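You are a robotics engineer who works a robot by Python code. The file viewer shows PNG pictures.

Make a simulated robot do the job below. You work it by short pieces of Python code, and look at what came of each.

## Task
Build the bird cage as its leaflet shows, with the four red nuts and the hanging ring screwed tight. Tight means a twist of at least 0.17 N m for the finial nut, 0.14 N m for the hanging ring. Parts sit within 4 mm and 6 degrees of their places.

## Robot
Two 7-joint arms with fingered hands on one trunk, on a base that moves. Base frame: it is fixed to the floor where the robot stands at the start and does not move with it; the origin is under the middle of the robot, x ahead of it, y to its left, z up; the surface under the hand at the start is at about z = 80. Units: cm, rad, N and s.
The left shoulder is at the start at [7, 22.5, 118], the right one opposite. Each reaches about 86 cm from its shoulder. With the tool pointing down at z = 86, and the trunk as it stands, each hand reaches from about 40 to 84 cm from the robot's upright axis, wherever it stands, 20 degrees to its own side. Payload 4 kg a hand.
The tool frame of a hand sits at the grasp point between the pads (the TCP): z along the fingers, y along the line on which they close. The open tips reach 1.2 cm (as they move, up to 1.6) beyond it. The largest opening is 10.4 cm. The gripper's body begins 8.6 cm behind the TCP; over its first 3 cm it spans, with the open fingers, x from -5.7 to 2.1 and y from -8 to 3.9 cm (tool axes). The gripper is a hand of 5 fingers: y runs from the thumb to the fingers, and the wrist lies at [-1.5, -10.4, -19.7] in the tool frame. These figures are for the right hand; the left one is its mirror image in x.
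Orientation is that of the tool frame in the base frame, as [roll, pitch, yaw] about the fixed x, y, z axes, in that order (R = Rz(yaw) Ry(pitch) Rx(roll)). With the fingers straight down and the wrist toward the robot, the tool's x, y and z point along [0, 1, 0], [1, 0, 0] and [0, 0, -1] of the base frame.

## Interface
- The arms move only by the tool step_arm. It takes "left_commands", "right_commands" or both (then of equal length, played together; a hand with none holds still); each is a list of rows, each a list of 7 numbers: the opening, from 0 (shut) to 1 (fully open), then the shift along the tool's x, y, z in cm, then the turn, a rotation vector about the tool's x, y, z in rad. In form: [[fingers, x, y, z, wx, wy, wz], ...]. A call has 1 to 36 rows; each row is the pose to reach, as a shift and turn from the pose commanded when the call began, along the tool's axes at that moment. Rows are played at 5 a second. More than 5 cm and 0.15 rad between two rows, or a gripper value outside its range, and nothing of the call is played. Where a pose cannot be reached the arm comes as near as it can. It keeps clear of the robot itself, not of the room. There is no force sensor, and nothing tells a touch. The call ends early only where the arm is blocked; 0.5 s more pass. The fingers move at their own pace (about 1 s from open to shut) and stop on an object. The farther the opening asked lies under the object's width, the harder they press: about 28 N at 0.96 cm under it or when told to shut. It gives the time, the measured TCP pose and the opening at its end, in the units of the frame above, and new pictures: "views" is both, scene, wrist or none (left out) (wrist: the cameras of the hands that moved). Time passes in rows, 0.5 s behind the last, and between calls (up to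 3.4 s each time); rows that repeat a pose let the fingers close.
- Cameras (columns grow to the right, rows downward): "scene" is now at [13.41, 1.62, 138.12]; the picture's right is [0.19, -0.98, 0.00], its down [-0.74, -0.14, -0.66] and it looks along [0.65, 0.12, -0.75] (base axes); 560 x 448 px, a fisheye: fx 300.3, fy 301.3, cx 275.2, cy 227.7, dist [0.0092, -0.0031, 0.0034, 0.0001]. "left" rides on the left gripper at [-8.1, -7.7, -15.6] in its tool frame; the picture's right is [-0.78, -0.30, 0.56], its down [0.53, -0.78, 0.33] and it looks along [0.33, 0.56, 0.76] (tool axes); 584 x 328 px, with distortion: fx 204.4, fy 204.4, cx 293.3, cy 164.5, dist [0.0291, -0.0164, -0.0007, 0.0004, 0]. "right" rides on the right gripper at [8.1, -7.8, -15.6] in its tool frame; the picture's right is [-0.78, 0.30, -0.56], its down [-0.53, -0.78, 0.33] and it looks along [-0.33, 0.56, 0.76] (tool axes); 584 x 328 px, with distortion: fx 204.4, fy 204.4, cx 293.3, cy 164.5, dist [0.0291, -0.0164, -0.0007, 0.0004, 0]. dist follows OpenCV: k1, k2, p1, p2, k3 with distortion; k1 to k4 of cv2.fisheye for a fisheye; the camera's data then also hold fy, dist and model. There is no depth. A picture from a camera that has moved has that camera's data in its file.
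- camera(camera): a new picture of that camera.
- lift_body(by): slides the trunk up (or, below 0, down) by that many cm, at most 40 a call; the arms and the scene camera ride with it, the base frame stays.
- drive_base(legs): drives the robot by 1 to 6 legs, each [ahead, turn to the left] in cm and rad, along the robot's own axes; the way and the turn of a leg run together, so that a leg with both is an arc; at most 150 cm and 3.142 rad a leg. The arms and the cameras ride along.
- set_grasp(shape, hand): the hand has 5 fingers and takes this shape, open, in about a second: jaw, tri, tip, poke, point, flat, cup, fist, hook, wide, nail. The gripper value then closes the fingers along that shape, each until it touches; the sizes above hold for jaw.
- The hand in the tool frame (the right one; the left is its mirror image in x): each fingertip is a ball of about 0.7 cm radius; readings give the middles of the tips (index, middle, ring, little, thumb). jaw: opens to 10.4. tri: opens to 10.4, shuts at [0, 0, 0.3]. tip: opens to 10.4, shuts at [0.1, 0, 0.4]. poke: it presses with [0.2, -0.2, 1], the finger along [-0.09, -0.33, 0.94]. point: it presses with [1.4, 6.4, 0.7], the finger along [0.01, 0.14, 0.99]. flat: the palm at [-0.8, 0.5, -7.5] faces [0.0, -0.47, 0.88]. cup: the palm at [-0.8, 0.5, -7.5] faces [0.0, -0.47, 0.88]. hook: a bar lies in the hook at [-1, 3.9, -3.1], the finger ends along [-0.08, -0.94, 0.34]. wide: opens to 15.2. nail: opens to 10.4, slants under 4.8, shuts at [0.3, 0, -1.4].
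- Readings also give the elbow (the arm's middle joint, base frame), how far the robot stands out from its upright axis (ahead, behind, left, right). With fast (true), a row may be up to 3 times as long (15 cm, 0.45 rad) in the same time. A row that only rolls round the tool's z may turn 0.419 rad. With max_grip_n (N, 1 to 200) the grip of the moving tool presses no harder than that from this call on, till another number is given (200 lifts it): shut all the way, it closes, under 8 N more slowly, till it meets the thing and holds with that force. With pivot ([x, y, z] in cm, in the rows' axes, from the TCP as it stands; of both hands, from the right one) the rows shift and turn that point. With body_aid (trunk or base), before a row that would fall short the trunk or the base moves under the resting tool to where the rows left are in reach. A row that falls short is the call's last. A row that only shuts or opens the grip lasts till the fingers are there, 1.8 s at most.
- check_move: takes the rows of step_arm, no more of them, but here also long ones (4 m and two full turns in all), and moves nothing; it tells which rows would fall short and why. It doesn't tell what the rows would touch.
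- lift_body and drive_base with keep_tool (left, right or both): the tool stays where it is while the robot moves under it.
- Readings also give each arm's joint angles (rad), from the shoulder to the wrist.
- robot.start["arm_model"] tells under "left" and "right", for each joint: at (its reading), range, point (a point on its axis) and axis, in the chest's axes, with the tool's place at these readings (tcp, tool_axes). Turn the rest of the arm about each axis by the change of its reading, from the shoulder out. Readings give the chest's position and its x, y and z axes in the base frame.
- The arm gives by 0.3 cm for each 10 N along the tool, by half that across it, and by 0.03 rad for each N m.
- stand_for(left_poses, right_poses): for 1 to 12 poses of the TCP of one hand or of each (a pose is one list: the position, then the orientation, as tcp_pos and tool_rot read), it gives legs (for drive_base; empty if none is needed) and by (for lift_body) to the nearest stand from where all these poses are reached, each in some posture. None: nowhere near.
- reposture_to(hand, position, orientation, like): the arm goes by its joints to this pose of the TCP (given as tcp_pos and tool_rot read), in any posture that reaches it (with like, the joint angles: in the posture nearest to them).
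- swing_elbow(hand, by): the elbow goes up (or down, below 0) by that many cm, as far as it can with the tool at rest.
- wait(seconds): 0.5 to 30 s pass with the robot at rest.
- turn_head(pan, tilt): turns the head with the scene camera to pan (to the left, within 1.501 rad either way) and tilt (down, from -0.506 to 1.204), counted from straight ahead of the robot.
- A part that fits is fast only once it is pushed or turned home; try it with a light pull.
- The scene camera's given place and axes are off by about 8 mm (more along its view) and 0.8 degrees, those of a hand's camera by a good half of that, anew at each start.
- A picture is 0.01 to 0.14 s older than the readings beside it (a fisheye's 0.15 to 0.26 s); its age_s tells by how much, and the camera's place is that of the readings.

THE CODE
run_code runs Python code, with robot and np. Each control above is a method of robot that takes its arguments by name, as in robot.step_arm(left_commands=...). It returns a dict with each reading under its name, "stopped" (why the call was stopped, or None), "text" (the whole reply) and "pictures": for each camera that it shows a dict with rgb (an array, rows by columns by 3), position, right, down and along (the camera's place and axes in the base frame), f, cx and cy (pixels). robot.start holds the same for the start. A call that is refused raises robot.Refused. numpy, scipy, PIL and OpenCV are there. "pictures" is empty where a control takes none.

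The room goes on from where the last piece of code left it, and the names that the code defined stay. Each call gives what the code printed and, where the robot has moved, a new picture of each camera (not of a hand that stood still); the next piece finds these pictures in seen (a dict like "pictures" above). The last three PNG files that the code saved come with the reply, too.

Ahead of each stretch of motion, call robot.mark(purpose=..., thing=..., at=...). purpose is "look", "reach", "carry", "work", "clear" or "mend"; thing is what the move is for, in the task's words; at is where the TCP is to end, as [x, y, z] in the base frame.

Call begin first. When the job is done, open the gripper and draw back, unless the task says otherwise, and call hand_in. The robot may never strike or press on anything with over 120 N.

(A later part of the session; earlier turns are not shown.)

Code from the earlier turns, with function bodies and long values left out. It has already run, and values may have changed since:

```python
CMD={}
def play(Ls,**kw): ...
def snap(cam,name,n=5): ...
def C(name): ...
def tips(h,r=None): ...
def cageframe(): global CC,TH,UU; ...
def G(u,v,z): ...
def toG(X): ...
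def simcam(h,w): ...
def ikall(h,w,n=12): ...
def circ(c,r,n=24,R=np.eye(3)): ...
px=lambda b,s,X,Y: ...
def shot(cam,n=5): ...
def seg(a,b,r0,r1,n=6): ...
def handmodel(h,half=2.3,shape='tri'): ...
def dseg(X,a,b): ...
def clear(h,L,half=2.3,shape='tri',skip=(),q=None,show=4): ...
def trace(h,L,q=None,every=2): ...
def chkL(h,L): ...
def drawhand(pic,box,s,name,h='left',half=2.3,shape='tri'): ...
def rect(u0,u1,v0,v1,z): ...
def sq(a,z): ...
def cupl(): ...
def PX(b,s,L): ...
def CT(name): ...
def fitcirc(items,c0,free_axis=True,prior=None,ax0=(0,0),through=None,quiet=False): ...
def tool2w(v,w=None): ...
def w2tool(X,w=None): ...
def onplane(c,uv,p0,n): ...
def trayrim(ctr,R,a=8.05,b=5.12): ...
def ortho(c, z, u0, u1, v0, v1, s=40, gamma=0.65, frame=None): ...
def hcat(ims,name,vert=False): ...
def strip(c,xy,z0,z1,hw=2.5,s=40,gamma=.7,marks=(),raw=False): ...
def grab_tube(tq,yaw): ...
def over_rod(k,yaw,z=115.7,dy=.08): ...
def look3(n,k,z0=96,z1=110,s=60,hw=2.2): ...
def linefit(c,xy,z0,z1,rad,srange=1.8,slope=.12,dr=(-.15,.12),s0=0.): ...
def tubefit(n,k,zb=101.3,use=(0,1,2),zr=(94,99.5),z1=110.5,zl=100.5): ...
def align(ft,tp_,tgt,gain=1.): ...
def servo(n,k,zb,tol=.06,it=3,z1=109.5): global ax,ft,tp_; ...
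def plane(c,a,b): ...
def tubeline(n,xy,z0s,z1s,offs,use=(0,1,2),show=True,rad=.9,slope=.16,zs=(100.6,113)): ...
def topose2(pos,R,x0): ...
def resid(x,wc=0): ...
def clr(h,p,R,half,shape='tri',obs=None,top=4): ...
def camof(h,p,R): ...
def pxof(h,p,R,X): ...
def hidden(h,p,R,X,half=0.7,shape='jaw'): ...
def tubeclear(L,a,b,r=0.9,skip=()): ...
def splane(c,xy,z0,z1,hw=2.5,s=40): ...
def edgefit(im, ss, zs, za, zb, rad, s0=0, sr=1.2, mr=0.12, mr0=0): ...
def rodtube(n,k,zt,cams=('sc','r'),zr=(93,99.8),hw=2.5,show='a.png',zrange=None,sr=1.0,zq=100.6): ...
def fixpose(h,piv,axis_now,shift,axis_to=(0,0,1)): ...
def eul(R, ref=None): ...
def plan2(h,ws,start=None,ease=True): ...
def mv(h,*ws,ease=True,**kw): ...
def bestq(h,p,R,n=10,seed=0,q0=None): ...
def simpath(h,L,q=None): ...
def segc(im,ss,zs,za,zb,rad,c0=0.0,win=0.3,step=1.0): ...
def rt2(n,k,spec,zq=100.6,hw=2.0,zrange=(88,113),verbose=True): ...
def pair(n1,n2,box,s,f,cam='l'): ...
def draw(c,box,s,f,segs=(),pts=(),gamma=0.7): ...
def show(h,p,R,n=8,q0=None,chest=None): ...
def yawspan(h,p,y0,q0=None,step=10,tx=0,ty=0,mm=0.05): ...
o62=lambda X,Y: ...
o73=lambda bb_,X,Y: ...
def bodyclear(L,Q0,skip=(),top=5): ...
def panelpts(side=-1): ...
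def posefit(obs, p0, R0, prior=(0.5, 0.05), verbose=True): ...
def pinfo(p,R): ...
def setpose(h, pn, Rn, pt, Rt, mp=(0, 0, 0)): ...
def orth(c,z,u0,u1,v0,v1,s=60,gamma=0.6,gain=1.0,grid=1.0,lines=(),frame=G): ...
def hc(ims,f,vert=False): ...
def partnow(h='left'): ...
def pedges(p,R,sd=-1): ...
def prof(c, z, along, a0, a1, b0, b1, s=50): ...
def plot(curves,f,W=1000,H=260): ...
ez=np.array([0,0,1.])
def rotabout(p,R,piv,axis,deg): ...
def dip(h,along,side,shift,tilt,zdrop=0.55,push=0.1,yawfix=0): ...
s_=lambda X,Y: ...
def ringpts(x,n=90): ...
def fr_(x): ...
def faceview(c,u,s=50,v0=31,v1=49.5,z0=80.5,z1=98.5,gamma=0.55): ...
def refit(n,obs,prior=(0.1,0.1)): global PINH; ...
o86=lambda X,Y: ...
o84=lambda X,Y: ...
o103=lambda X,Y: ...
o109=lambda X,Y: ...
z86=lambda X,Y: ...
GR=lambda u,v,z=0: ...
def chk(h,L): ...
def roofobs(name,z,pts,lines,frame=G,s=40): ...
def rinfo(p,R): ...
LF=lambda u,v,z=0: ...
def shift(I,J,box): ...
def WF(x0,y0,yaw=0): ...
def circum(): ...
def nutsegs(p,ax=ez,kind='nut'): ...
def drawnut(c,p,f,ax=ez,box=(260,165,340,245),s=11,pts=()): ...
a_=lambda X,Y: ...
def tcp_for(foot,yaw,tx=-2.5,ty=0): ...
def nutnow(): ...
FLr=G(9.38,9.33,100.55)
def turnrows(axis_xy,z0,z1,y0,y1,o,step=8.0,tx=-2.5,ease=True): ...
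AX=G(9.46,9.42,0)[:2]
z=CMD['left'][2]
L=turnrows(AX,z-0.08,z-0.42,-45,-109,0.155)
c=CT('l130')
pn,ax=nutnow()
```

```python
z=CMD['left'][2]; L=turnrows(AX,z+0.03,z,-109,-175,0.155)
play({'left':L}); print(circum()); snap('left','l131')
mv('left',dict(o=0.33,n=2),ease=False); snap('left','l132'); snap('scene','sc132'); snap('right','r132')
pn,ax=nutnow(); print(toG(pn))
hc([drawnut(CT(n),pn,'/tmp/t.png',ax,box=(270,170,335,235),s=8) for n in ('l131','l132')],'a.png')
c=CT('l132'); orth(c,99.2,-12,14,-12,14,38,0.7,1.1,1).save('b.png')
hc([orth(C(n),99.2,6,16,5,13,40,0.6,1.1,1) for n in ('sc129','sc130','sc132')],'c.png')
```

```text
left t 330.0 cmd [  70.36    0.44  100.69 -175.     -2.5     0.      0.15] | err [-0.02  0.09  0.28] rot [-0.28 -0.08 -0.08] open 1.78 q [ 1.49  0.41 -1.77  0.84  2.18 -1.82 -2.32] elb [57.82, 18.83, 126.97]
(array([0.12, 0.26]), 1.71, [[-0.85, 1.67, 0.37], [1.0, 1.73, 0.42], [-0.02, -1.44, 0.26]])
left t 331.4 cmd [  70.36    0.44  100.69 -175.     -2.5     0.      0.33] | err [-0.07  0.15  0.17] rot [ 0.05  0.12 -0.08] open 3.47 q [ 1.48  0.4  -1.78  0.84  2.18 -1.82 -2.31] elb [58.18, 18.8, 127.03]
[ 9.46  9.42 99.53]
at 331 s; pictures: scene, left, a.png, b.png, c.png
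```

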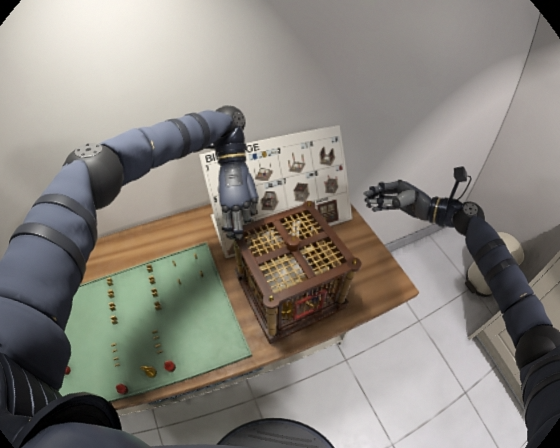

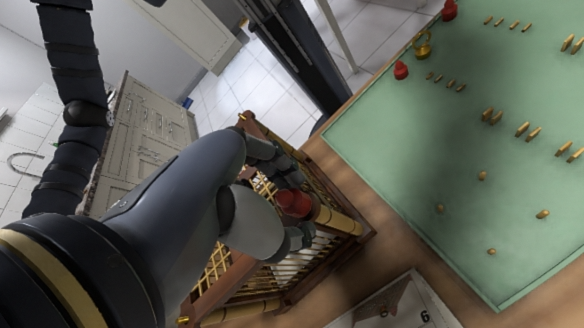

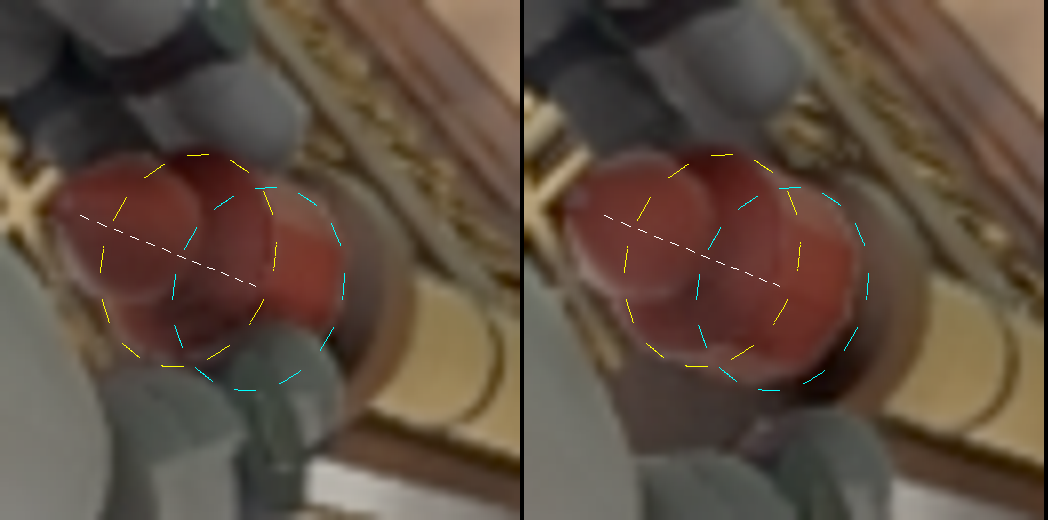

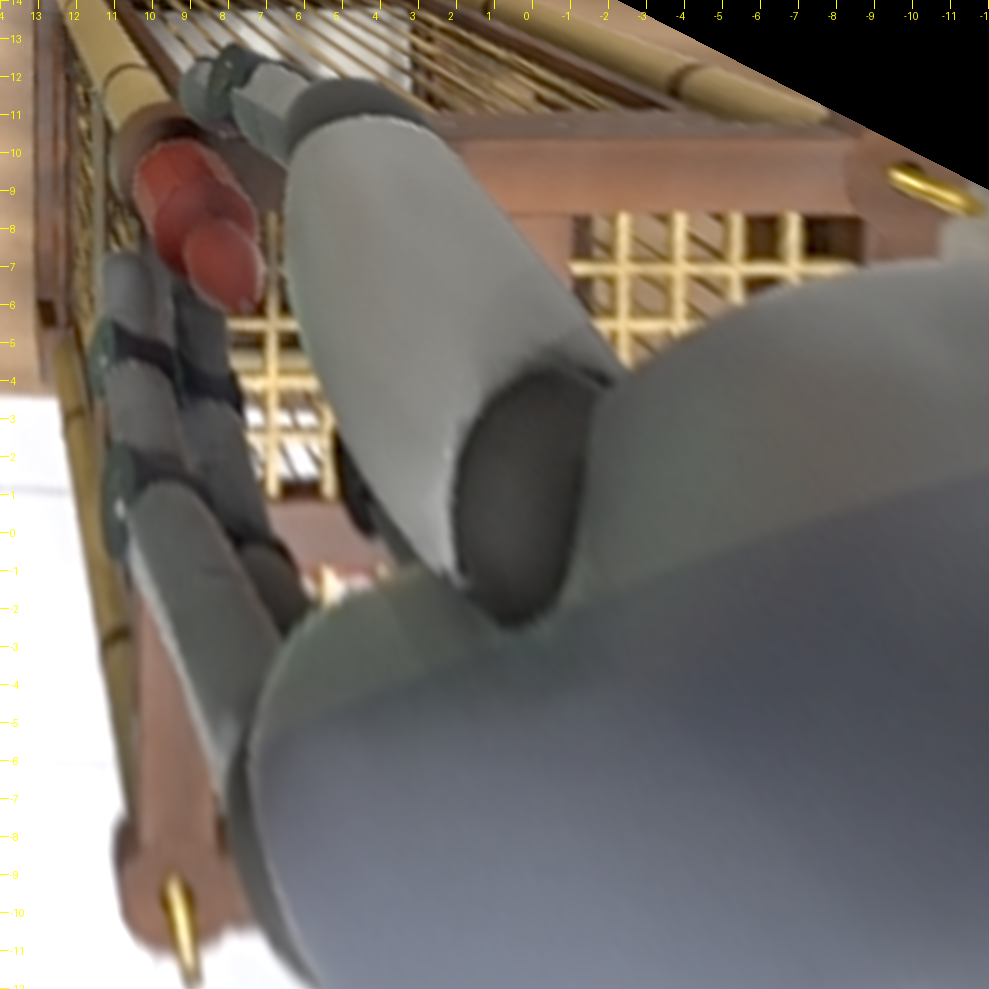

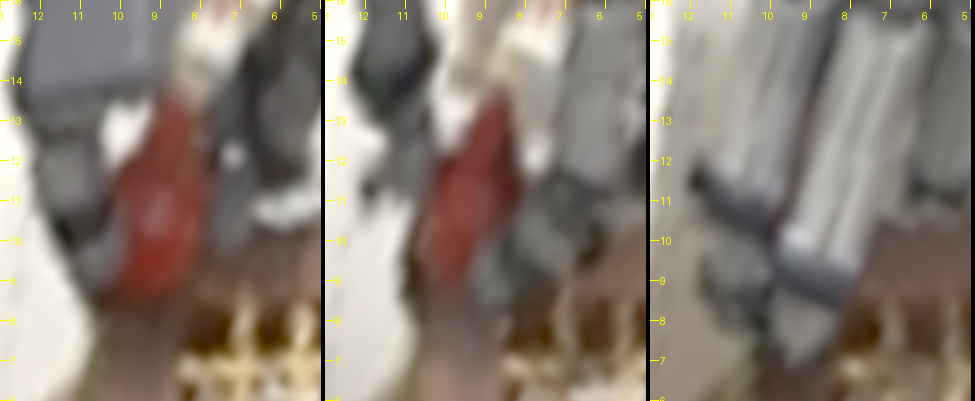

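```python
c=CT('l132'); draw(c,(270,175,335,235),15,'a.png',gamma=0.55)
orth(c,99.2,7,12,7,12,160,0.55,1.2,0.5).save('b.png'); print(toG(c['position']))
```

```text
[ 19.66  15.18 116.08]
at 331 s; pictures: a.png, b.png
```

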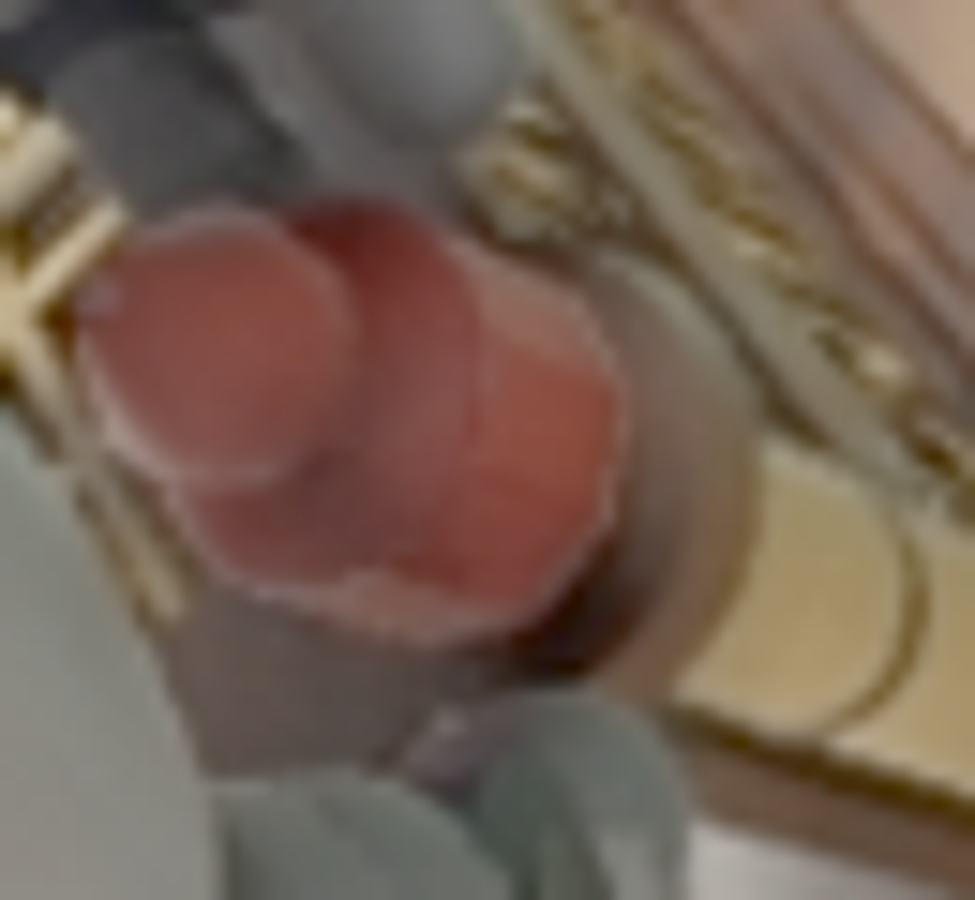

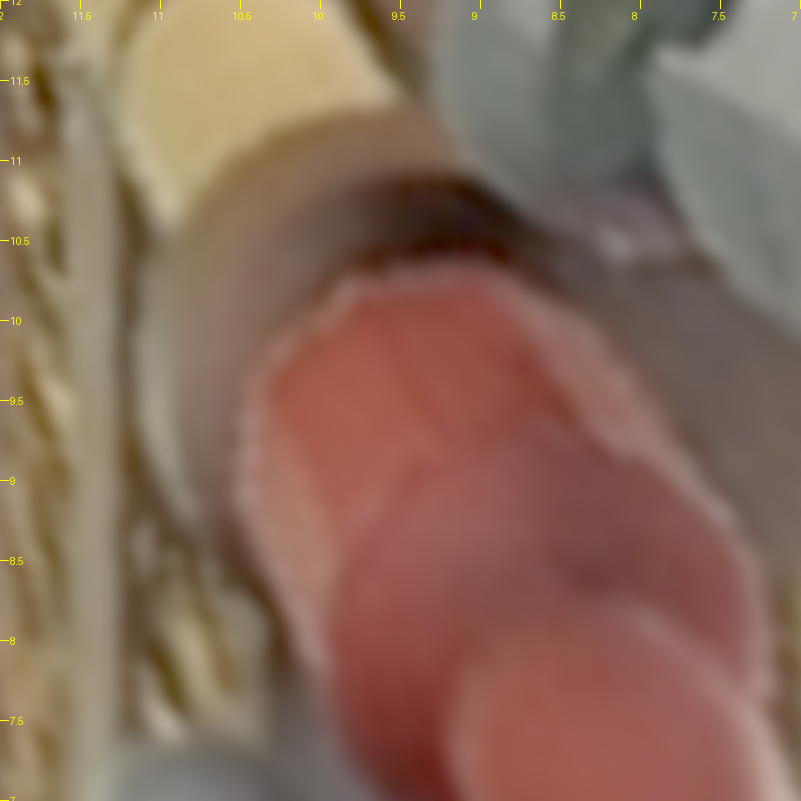

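```python
def eased(n,m=1.5):
    # fractions 0..1 with a short ramp at both ends
    t=np.arange(n)+0.5; v=np.minimum(1,np.minimum(t,n-t)/m+0.15); s=np.cumsum(v); return s/s[-1]
def rollrows(axis_xy,z0,z1,y0,y1,o,step=16.0,tx=0):
    n=2
    while np.diff(np.r_[0,eased(n)]).max()*abs(y1-y0)>step: n+=1
    L=[]
    for t in eased(n):
        y=y0+(y1-y0)*t; p=tcp_for([axis_xy[0],axis_xy[1],0],y,tx); p[2]=z0+(z1-z0)*t
        L.append(np.r_[p,y,tx,0,o])
    return L
def hold(w,os): return [np.r_[w[:6],o] for o in os]
NINH=np.array([0.12,0.14,1.16]); AX=G(9.43,9.42,0)[:2]
w=CMD['left']; p=tcp_for(np.r_[AX,0],-175,0); p[2]=100.7
Lr=[np.r_[p,-175,0,0,0.39]]+rollrows(AX,100.7,100.65,-175,75,0.39,step=20)
Lc=hold(Lr[-1],[0.27,0.155,0.155])
try:
    play({'left':Lr+Lc}); print(circum()); snap('left','l133'); snap('scene','sc133')
    pn,ax=nutnow(); drawnut(CT('l133'),pn,'a.png',ez,box=(265,165,345,245)); print(toG(pn))
except robot.Refused as e: print('refused',e)
```

```text
left t 337.2 cmd [ 70.28   0.13 100.65  75.     0.     0.     0.15] | err [-0.03  0.01  0.1 ] rot [ 0.17 -0.16 -0.05] open 2.05 q [ 1.58  0.41 -1.88  1.48  1.32 -1.85  2.68] elb [58.16, 19.09, 129.61]
(array([0.3 , 0.16]), 1.75, [[-0.89, 1.45, 0.38], [0.96, 1.79, 0.34], [0.03, -1.57, 0.17]])
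[ 9.43  9.42 99.49]
at 337 s; pictures: scene, left, a.png
```

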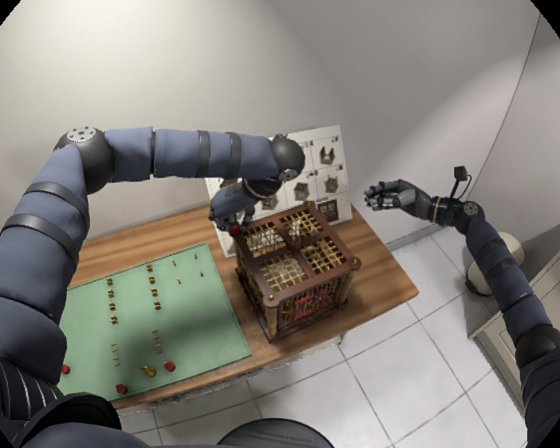

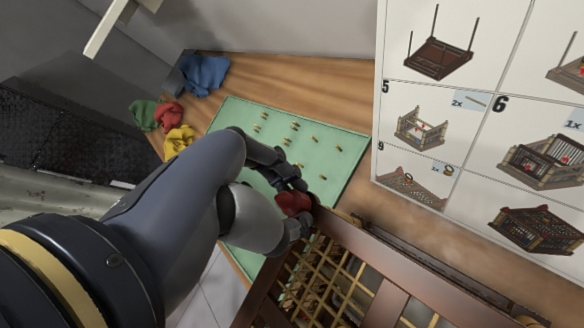

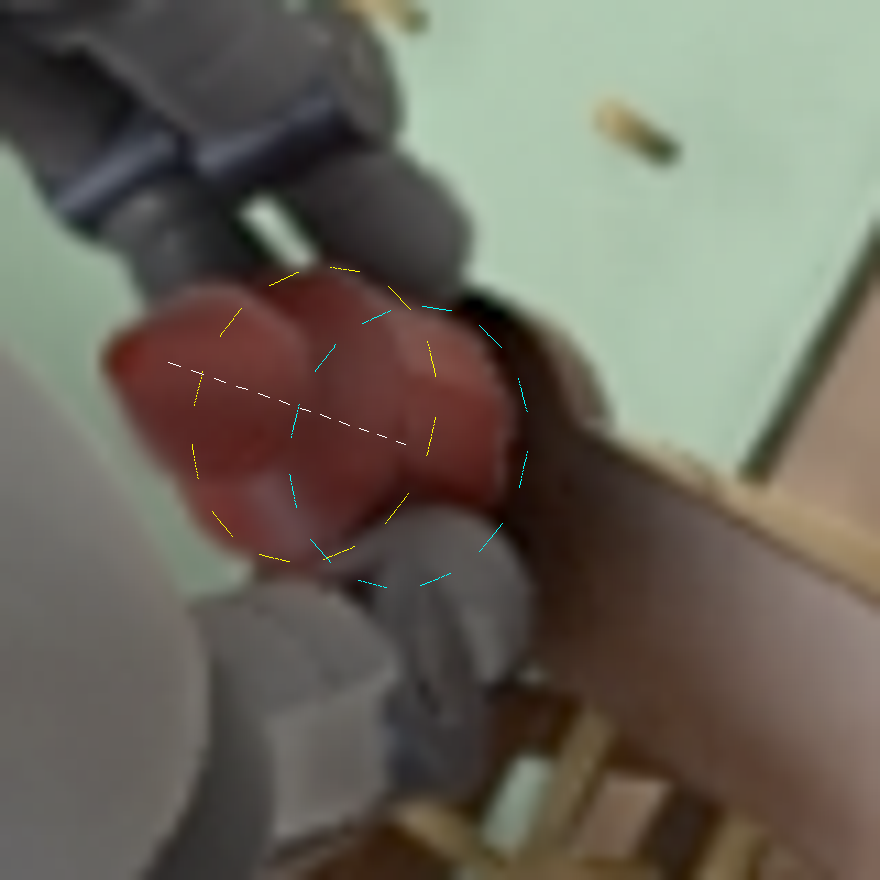

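```python
L=rollrows(AX,100.65,100.55,75,-175,0.155,step=14); print(len(L))
play({'left':L}); print(circum()); snap('left','l134')
mv('left',dict(o=0.39,n=2),ease=False); snap('left','l135'); snap('scene','sc135')
hc([orth(CT(n),99.2,6,12,6,12,85,0.55,1.2,0.5) for n in ('l132','l135')],'b.png')
hc([draw(CT(n),(270,175,335,235),8,'/tmp/t.png',gamma=0.55) for n in ('l134','l135')],'a.png')
```

```text
19
left t 341.4 cmd [  70.33    0.43  100.55 -175.      0.      0.      0.15] | err [0.02 0.27 0.14] rot [-0.15 -0.22 -0.2 ] open 1.8 q [ 1.49  0.44 -1.76  0.92  2.14 -1.77 -2.28] elb [58.14, 19.93, 127.06]
(array([0.23, 0.17]), 1.7, [[-0.89, 1.45, 0.38], [0.95, 1.71, 0.4], [-0.05, -1.5, 0.26]])
left t 343.2 cmd [  70.33    0.43  100.55 -175.      0.      0.      0.39] | err [0.03 0.24 0.1 ] rot [ 0.07 -0.14 -0.14] open 4.1 q [ 1.49  0.43 -1.76  0.92  2.14 -1.77 -2.28] elb [57.93, 19.93, 127.45]
at 343 s; pictures: scene, left, b.png, t.png, a.png
```

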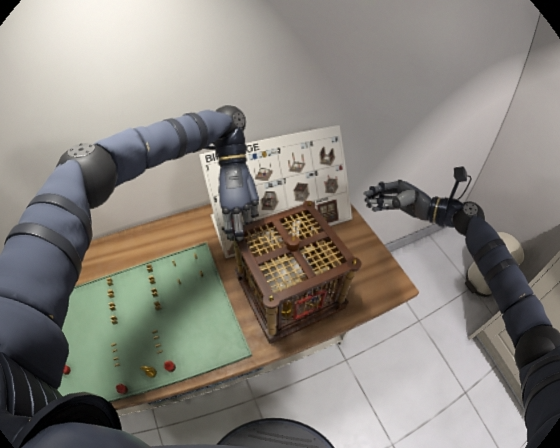

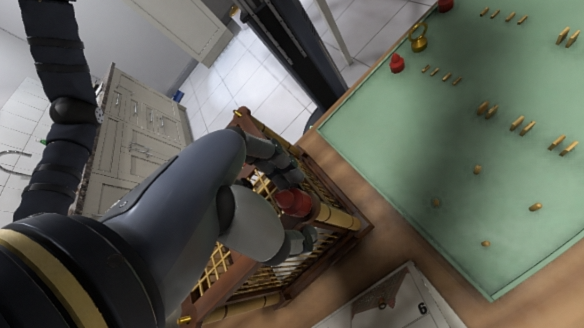

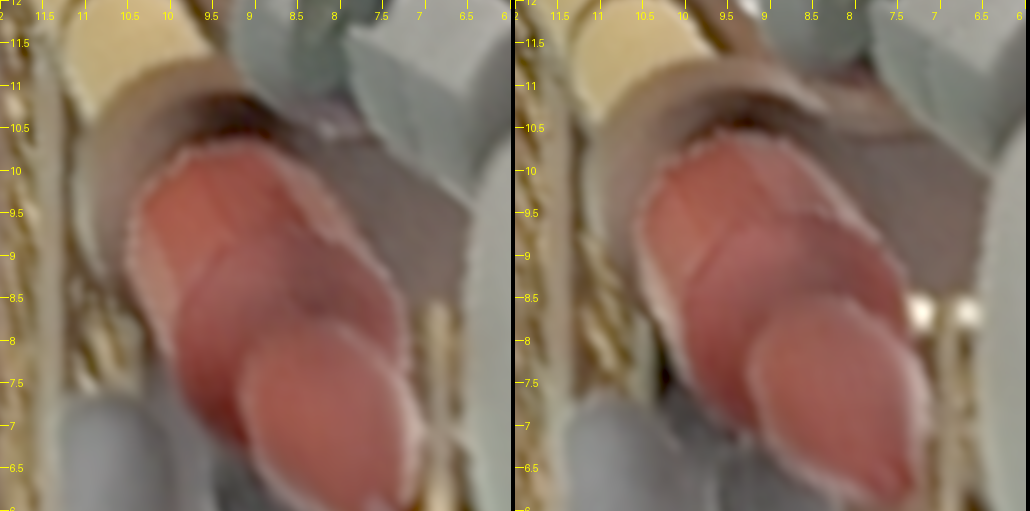

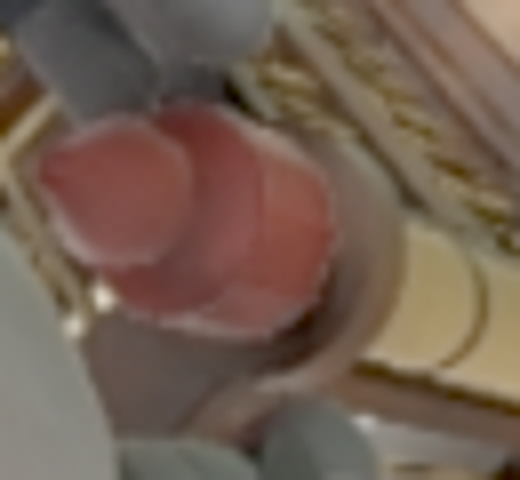

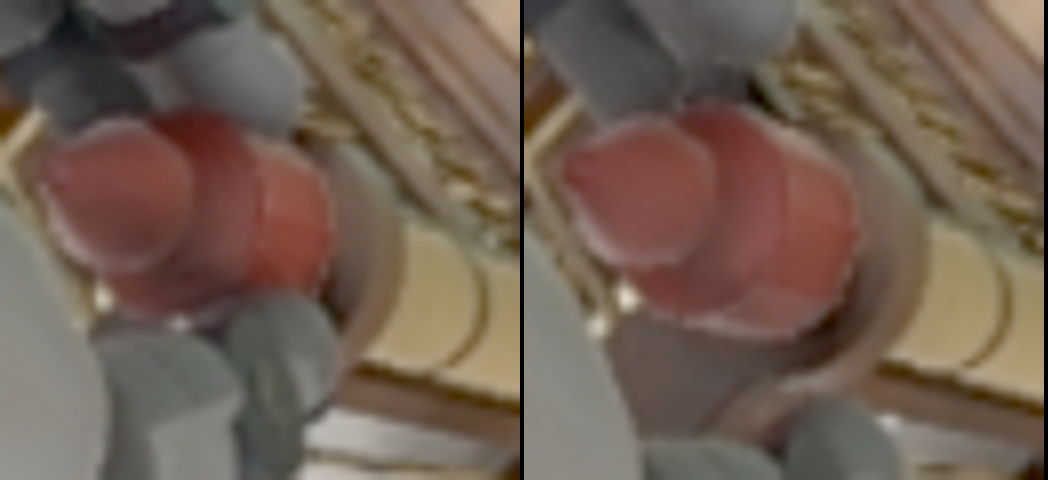

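```python
AX=G(9.45,9.38,0)[:2]; NINH=np.array([0.17,0.15,1.16])
Lr=rollrows(AX,100.55,100.45,-175,75,0.39,step=22); Lc=hold(Lr[-1],[0.27,0.155,0.155])
play({'left':Lr+Lc}); print(circum()); snap('left','l136')
play({'left':rollrows(AX,100.45,100.37,75,-15,0.155,step=14)}); print(circum()); snap('left','l137')
hc([draw(CT(n),(270,175,335,235),8,'/tmp/t.png',gamma=0.55) for n in ('l136','l137')],'a.png')
```

```text
left t 348.6 cmd [ 70.36   0.08 100.45  75.     0.     0.     0.15] | err [-0.14  0.08  0.15] rot [ 0.04 -0.19  0.07] open 2.06 q [ 1.57  0.41 -1.87  1.47  1.31 -1.85  2.68] elb [58.36, 19.28, 129.28]
(array([0.25, 0.12]), 1.82, [[-0.79, 1.62, 0.3], [0.95, 1.81, 0.4], [-0.13, -1.66, 0.2]])
left t 350.8 cmd [ 70.04   0.14 100.37 -15.     0.     0.     0.15] | err [-0.05 -0.04  0.19] rot [-0.01 -0.27 -0.17] open 1.89 q [ 1.74  0.81 -2.12  1.97  0.79 -1.    1.55] elb [54.75, 31.81, 133.4]
(array([0.11, 0.07]), 1.7, [[-0.81, 1.5, 0.39], [0.88, 1.59, 0.42], [-0.16, -1.61, 0.29]])
at 351 s; pictures: scene, left, t.png, a.png
```

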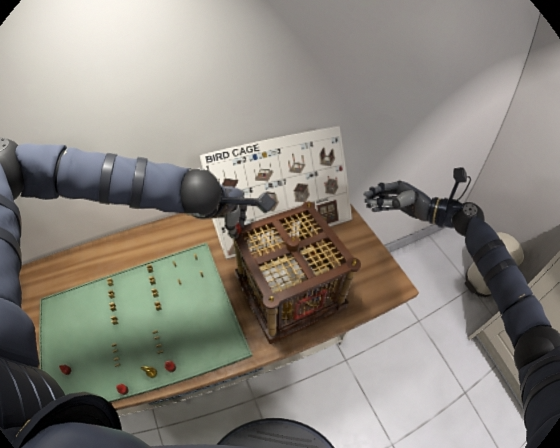

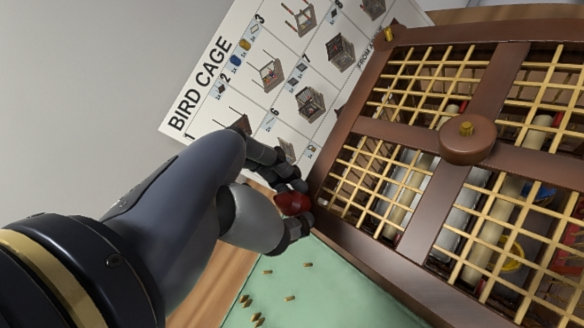

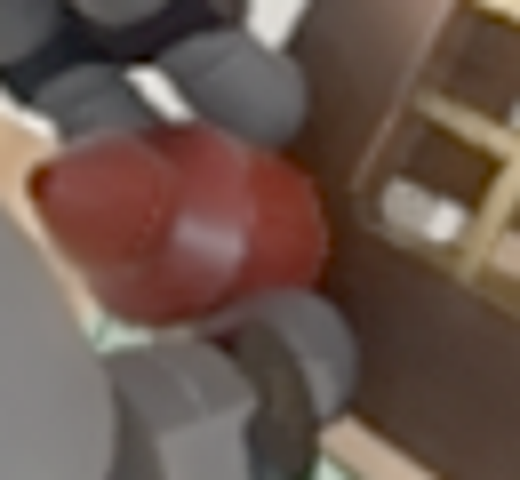

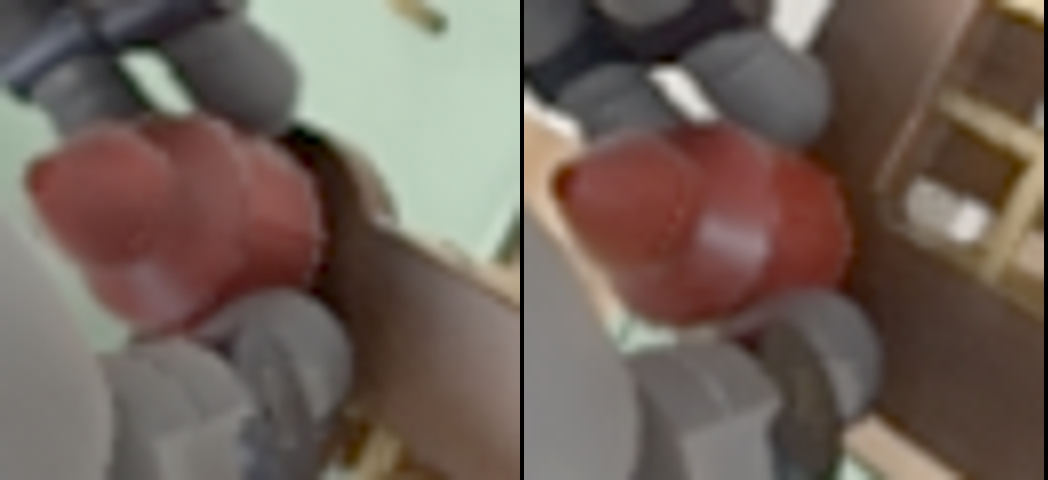

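```python
play({'left':rollrows(AX,100.37,100.32,-15,-95,0.155,step=14)}); print(circum()); snap('left','l138')
hc([draw(CT(n),(270,175,335,235),8,'/tmp/t.png',gamma=0.55) for n in ('l137','l138')],'a.png')
```

```text
left t 352.7 cmd [ 70.08   0.43 100.32 -95.     0.     0.     0.15] | err [-0.02  0.2   0.29] rot [-0.37  0.09 -0.04] open 1.97 q [ 1.52  0.89 -1.8   1.54  2.09 -0.85 -0.97] elb [53.55, 34.42, 128.58]
(array([0.09, 0.09]), 1.7, [[-0.84, 1.51, 0.3], [0.88, 1.59, 0.42], [-0.03, -1.61, 0.17]])
at 353 s; pictures: scene, left, t.png, a.png
```

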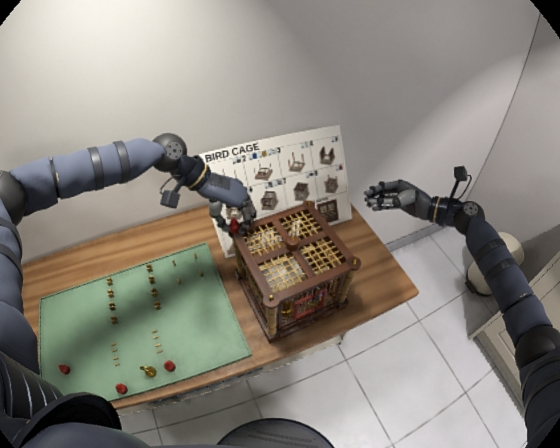

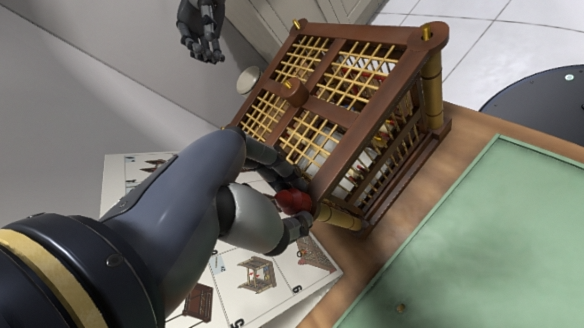

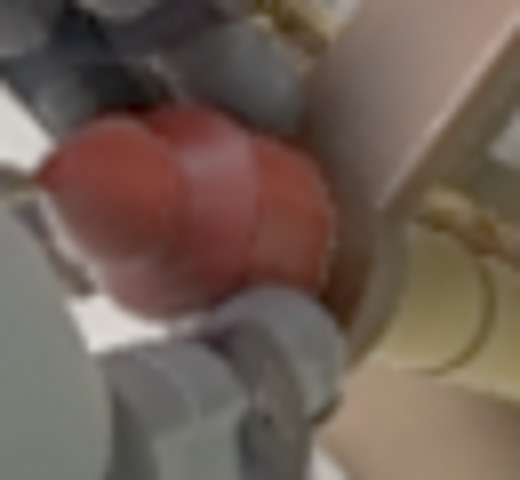

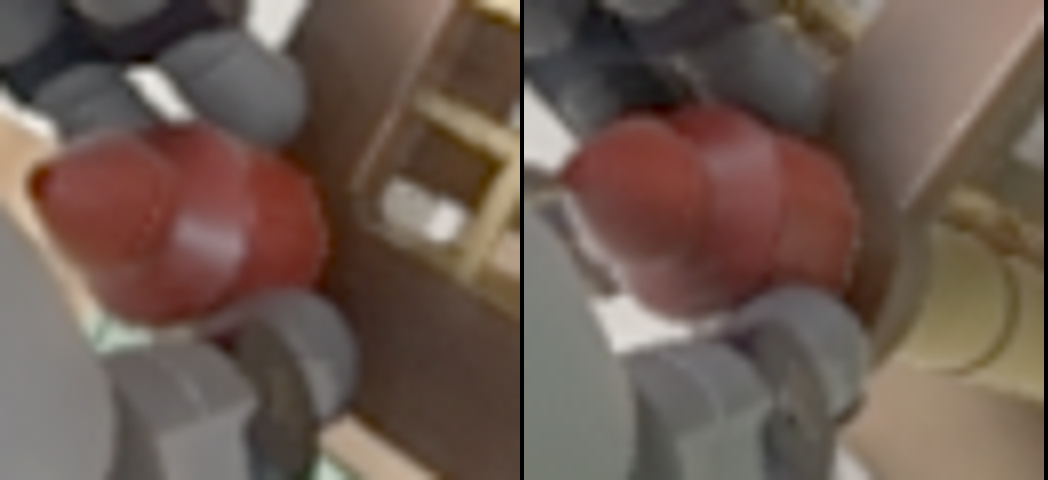

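```python
play({'left':rollrows(AX,100.32,100.30,-95,-175,0.155,step=14)}); print(circum()); snap('left','l139')
hc([draw(CT(n),(270,175,335,235),8,'/tmp/t.png',gamma=0.55) for n in ('l134','l139')],'a.png')
hc([orth(CT(n),99.2,6,12,6,12,57,0.55,1.2,0.5) for n in ('l131','l134','l139')],'b.png')
```

```text
left t 354.4 cmd [  70.37    0.45  100.3  -175.      0.      0.      0.15] | err [-0.12 -0.05  0.17] rot [-0.08  0.31 -0.14] open 1.94 q [ 1.47  0.42 -1.74  0.9   2.12 -1.78 -2.29] elb [57.94, 19.73, 127.14]
(array([-0.02,  0.14]), 1.71, [[-0.88, 1.62, 0.3], [0.88, 1.59, 0.42], [-0.11, -1.56, 0.15]])
at 354 s; pictures: scene, left, t.png, a.png, b.png
```

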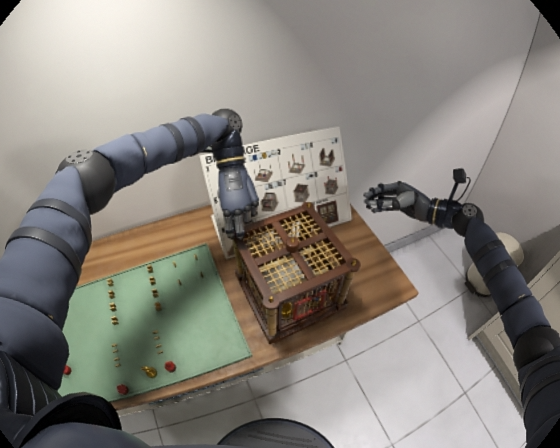

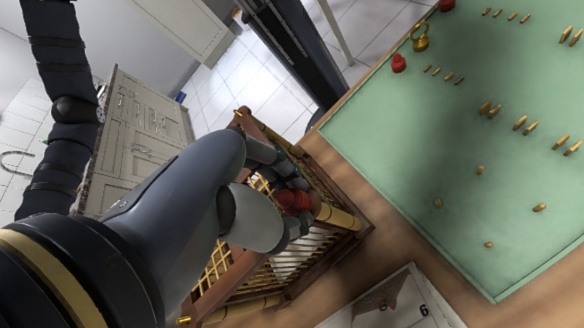

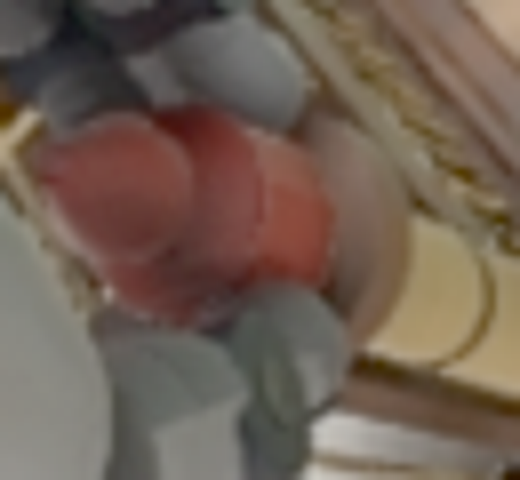

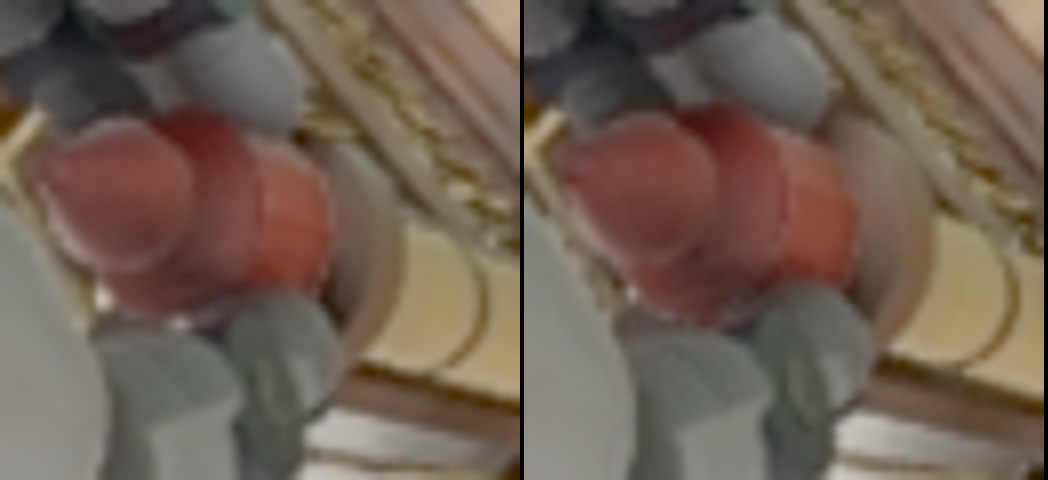

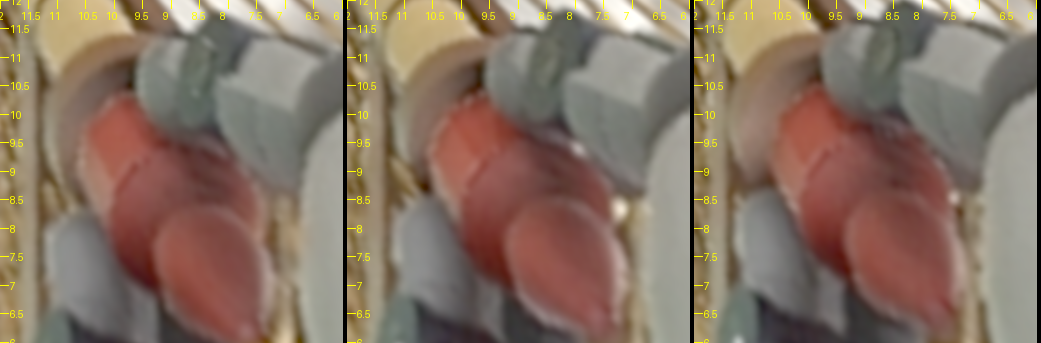

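```python
mv('left',dict(o=0.39,z=100.45,n=2),ease=False); snap('left','l140'); snap('scene','sc140')
hc([orth(CT(n),99.2,5.5,12.5,6,12,57,0.55,1.2,0.5) for n in ('l132','l135','l140')],'b.png')
hc([draw(CT(n),(270,175,335,235),8,'/tmp/t.png',gamma=0.55) for n in ('l135','l140')],'a.png')
```

```text
left t 356.3 cmd [  70.37    0.45  100.45 -175.      0.      0.      0.39] | err [0.03 0.07 0.2 ] rot [-0.02  0.21 -0.08] open 4.09 q [ 1.47  0.43 -1.74  0.9   2.12 -1.78 -2.28] elb [57.73, 19.79, 126.91]
at 356 s; pictures: scene, left, b.png, t.png, a.png
```

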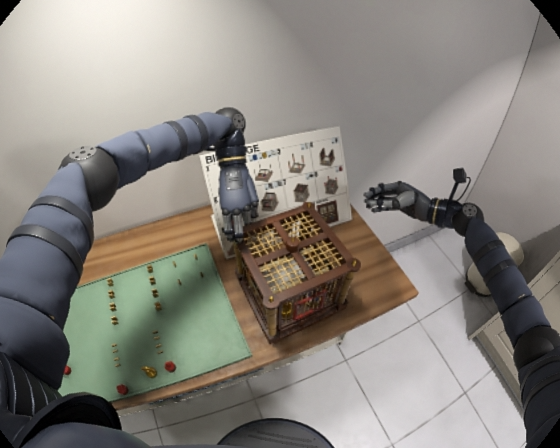

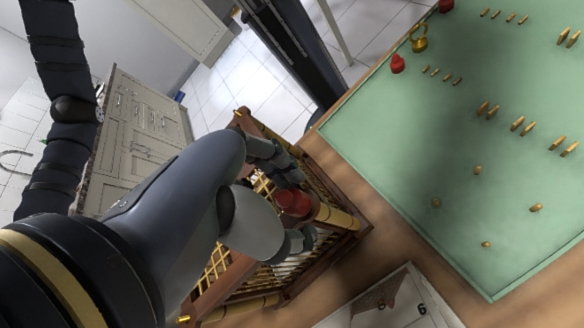

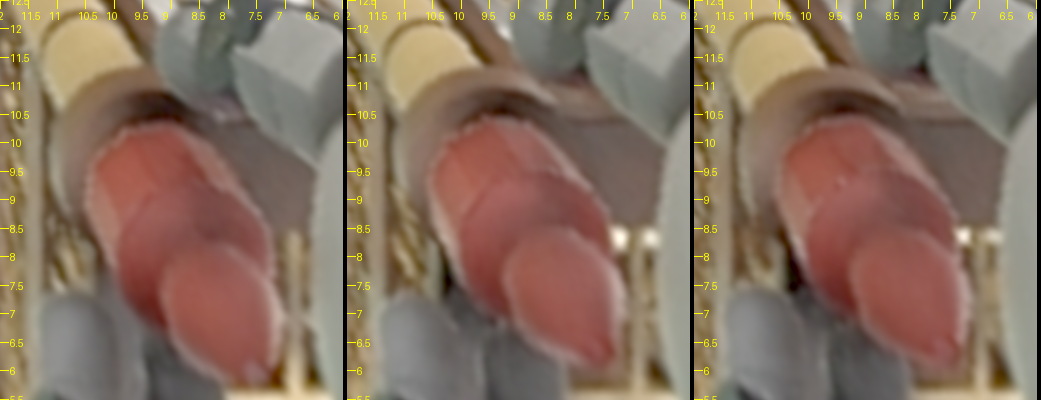

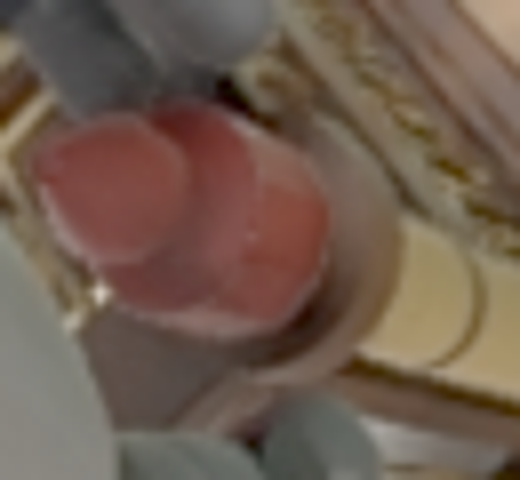

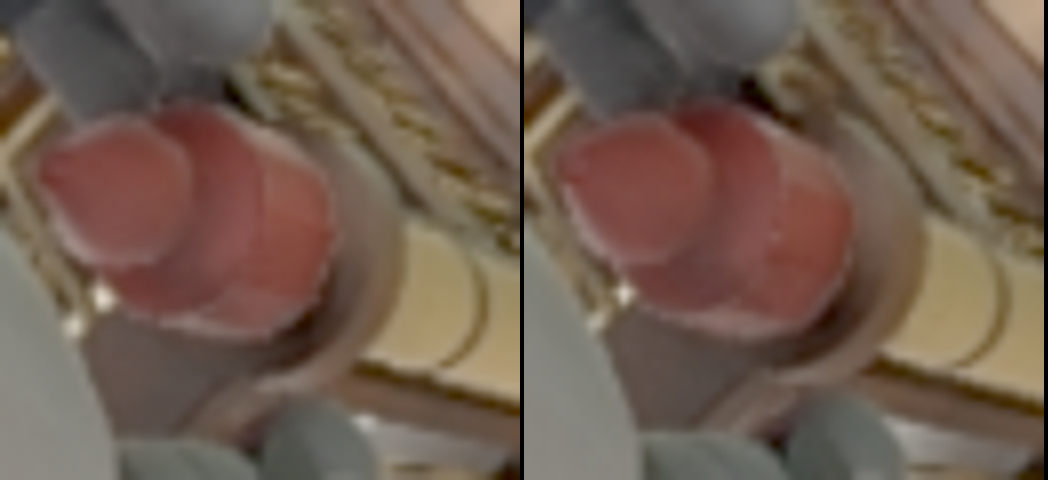

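```python
hc([orth(CT(n),99.2,7.5,12.5,7.5,11.8,80,0.5,1.25,0.5) for n in ('l132','l135','l140')],'b.png')
orth(CT('l140'),99.2,5.5,12.5,6,12,140,0.5,1.25,0.5).save('a.png')
orth(CT('l135'),99.2,5.5,12.5,6,12,140,0.5,1.25,0.5).save('c.png')
```

```text
at 356 s; pictures: b.png, a.png, c.png
```

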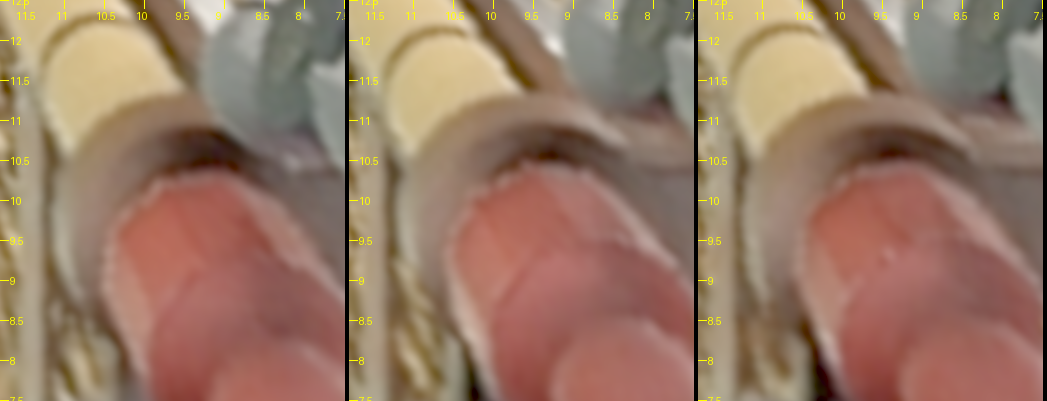

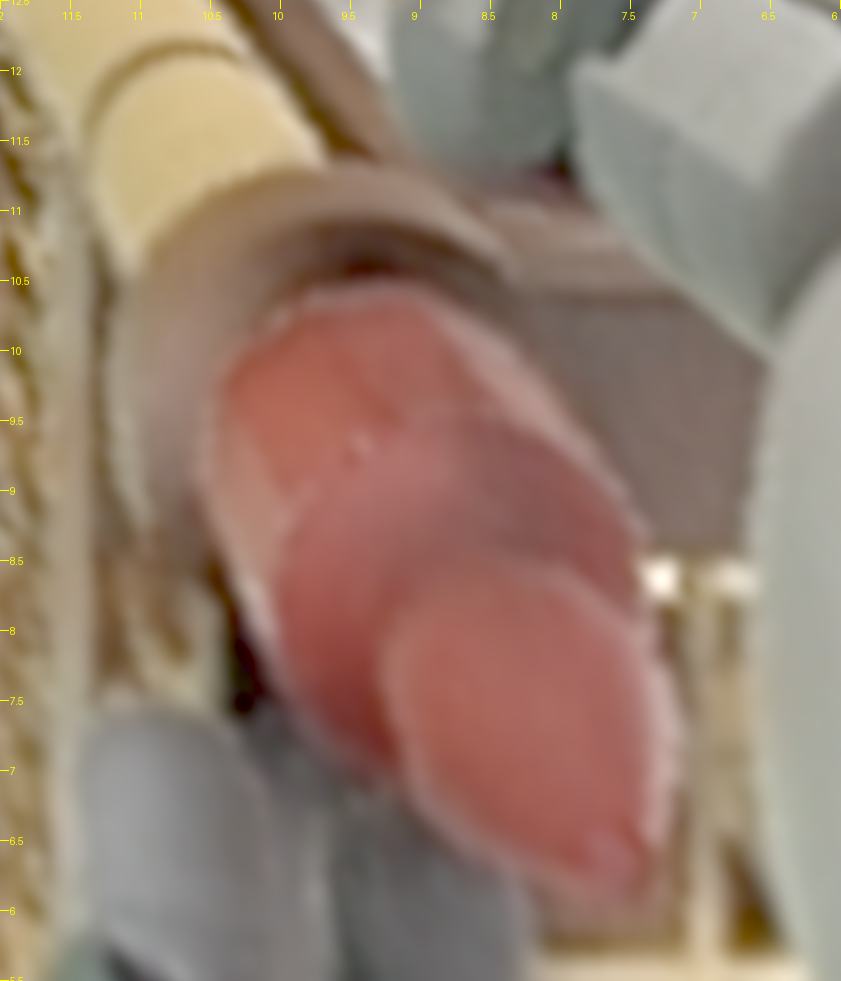

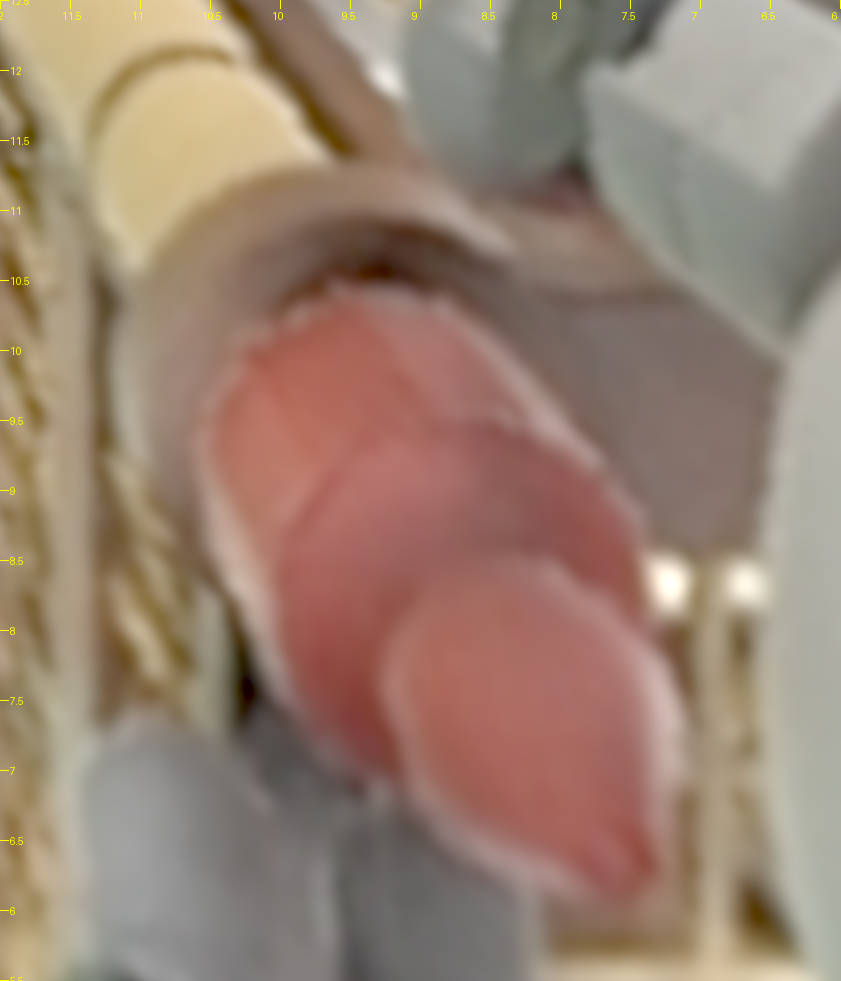

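```python
NINH=np.array([0.14,0.14,1.16]); AX=G(9.45,9.4,0)[:2]
play({'left':rollrows(AX,100.45,100.45,-175,-85,0.39,step=22)}); snap('left','l141'); snap('scene','sc141')
play({'left':hold(CMD['left'],[0.27,0.12,0.12])},max_grip_n=18); print(circum()); snap('left','l142')
play({'left':rollrows(AX,100.45,100.45,-85,-103,0.12,step=8)}); print(circum()); snap('left','l143')
hc([draw(CT(n),(272,180,322,225),7,'/tmp/t.png',gamma=0.55) for n in ('l141','l142','l143')],'a.png')
orth(CT('l141'),99.2,6.5,13,5,12,130,0.5,1.25,0.5).save('b.png')
```

```text
left t 358.0 cmd [ 70.07   0.42 100.45 -85.     0.     0.     0.39] | err [0.01 0.13 0.14] rot [ 0.01  0.23 -0.13] open 4.17 q [ 1.56  0.92 -1.85  1.62  1.97 -0.74 -0.71] elb [53.0, 34.94, 129.22]
left t 359.9 cmd [ 70.07   0.42 100.45 -85.     0.     0.     0.12] | err [-0.03  0.2   0.11] rot [ 0.12  0.3  -0.3 ] open 2.06 q [ 1.56  0.92 -1.85  1.62  1.98 -0.74 -0.72] elb [53.0, 34.94, 129.22]
(array([-0. ,  0.1]), 1.77, [[-0.97, 1.58, 0.32], [0.93, 1.6, 0.31], [0.04, -1.67, 0.26]])
left t 361.1 cmd [  70.12    0.46  100.45 -103.      0.      0.      0.12] | err [0.11 0.08 0.11] rot [0.06 0.1  0.05] open 1.95 q [ 1.48  0.85 -1.75  1.46  2.14 -0.96 -1.13] elb [54.15, 33.06, 127.94]
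(array([-0.01,  0.2 ]), 1.69, [[-0.97, 1.58, 0.32], [0.93, 1.6, 0.31], [-0.06, -1.49, 0.28]])
at 361 s; pictures: scene, left, t.png, a.png, b.png
```

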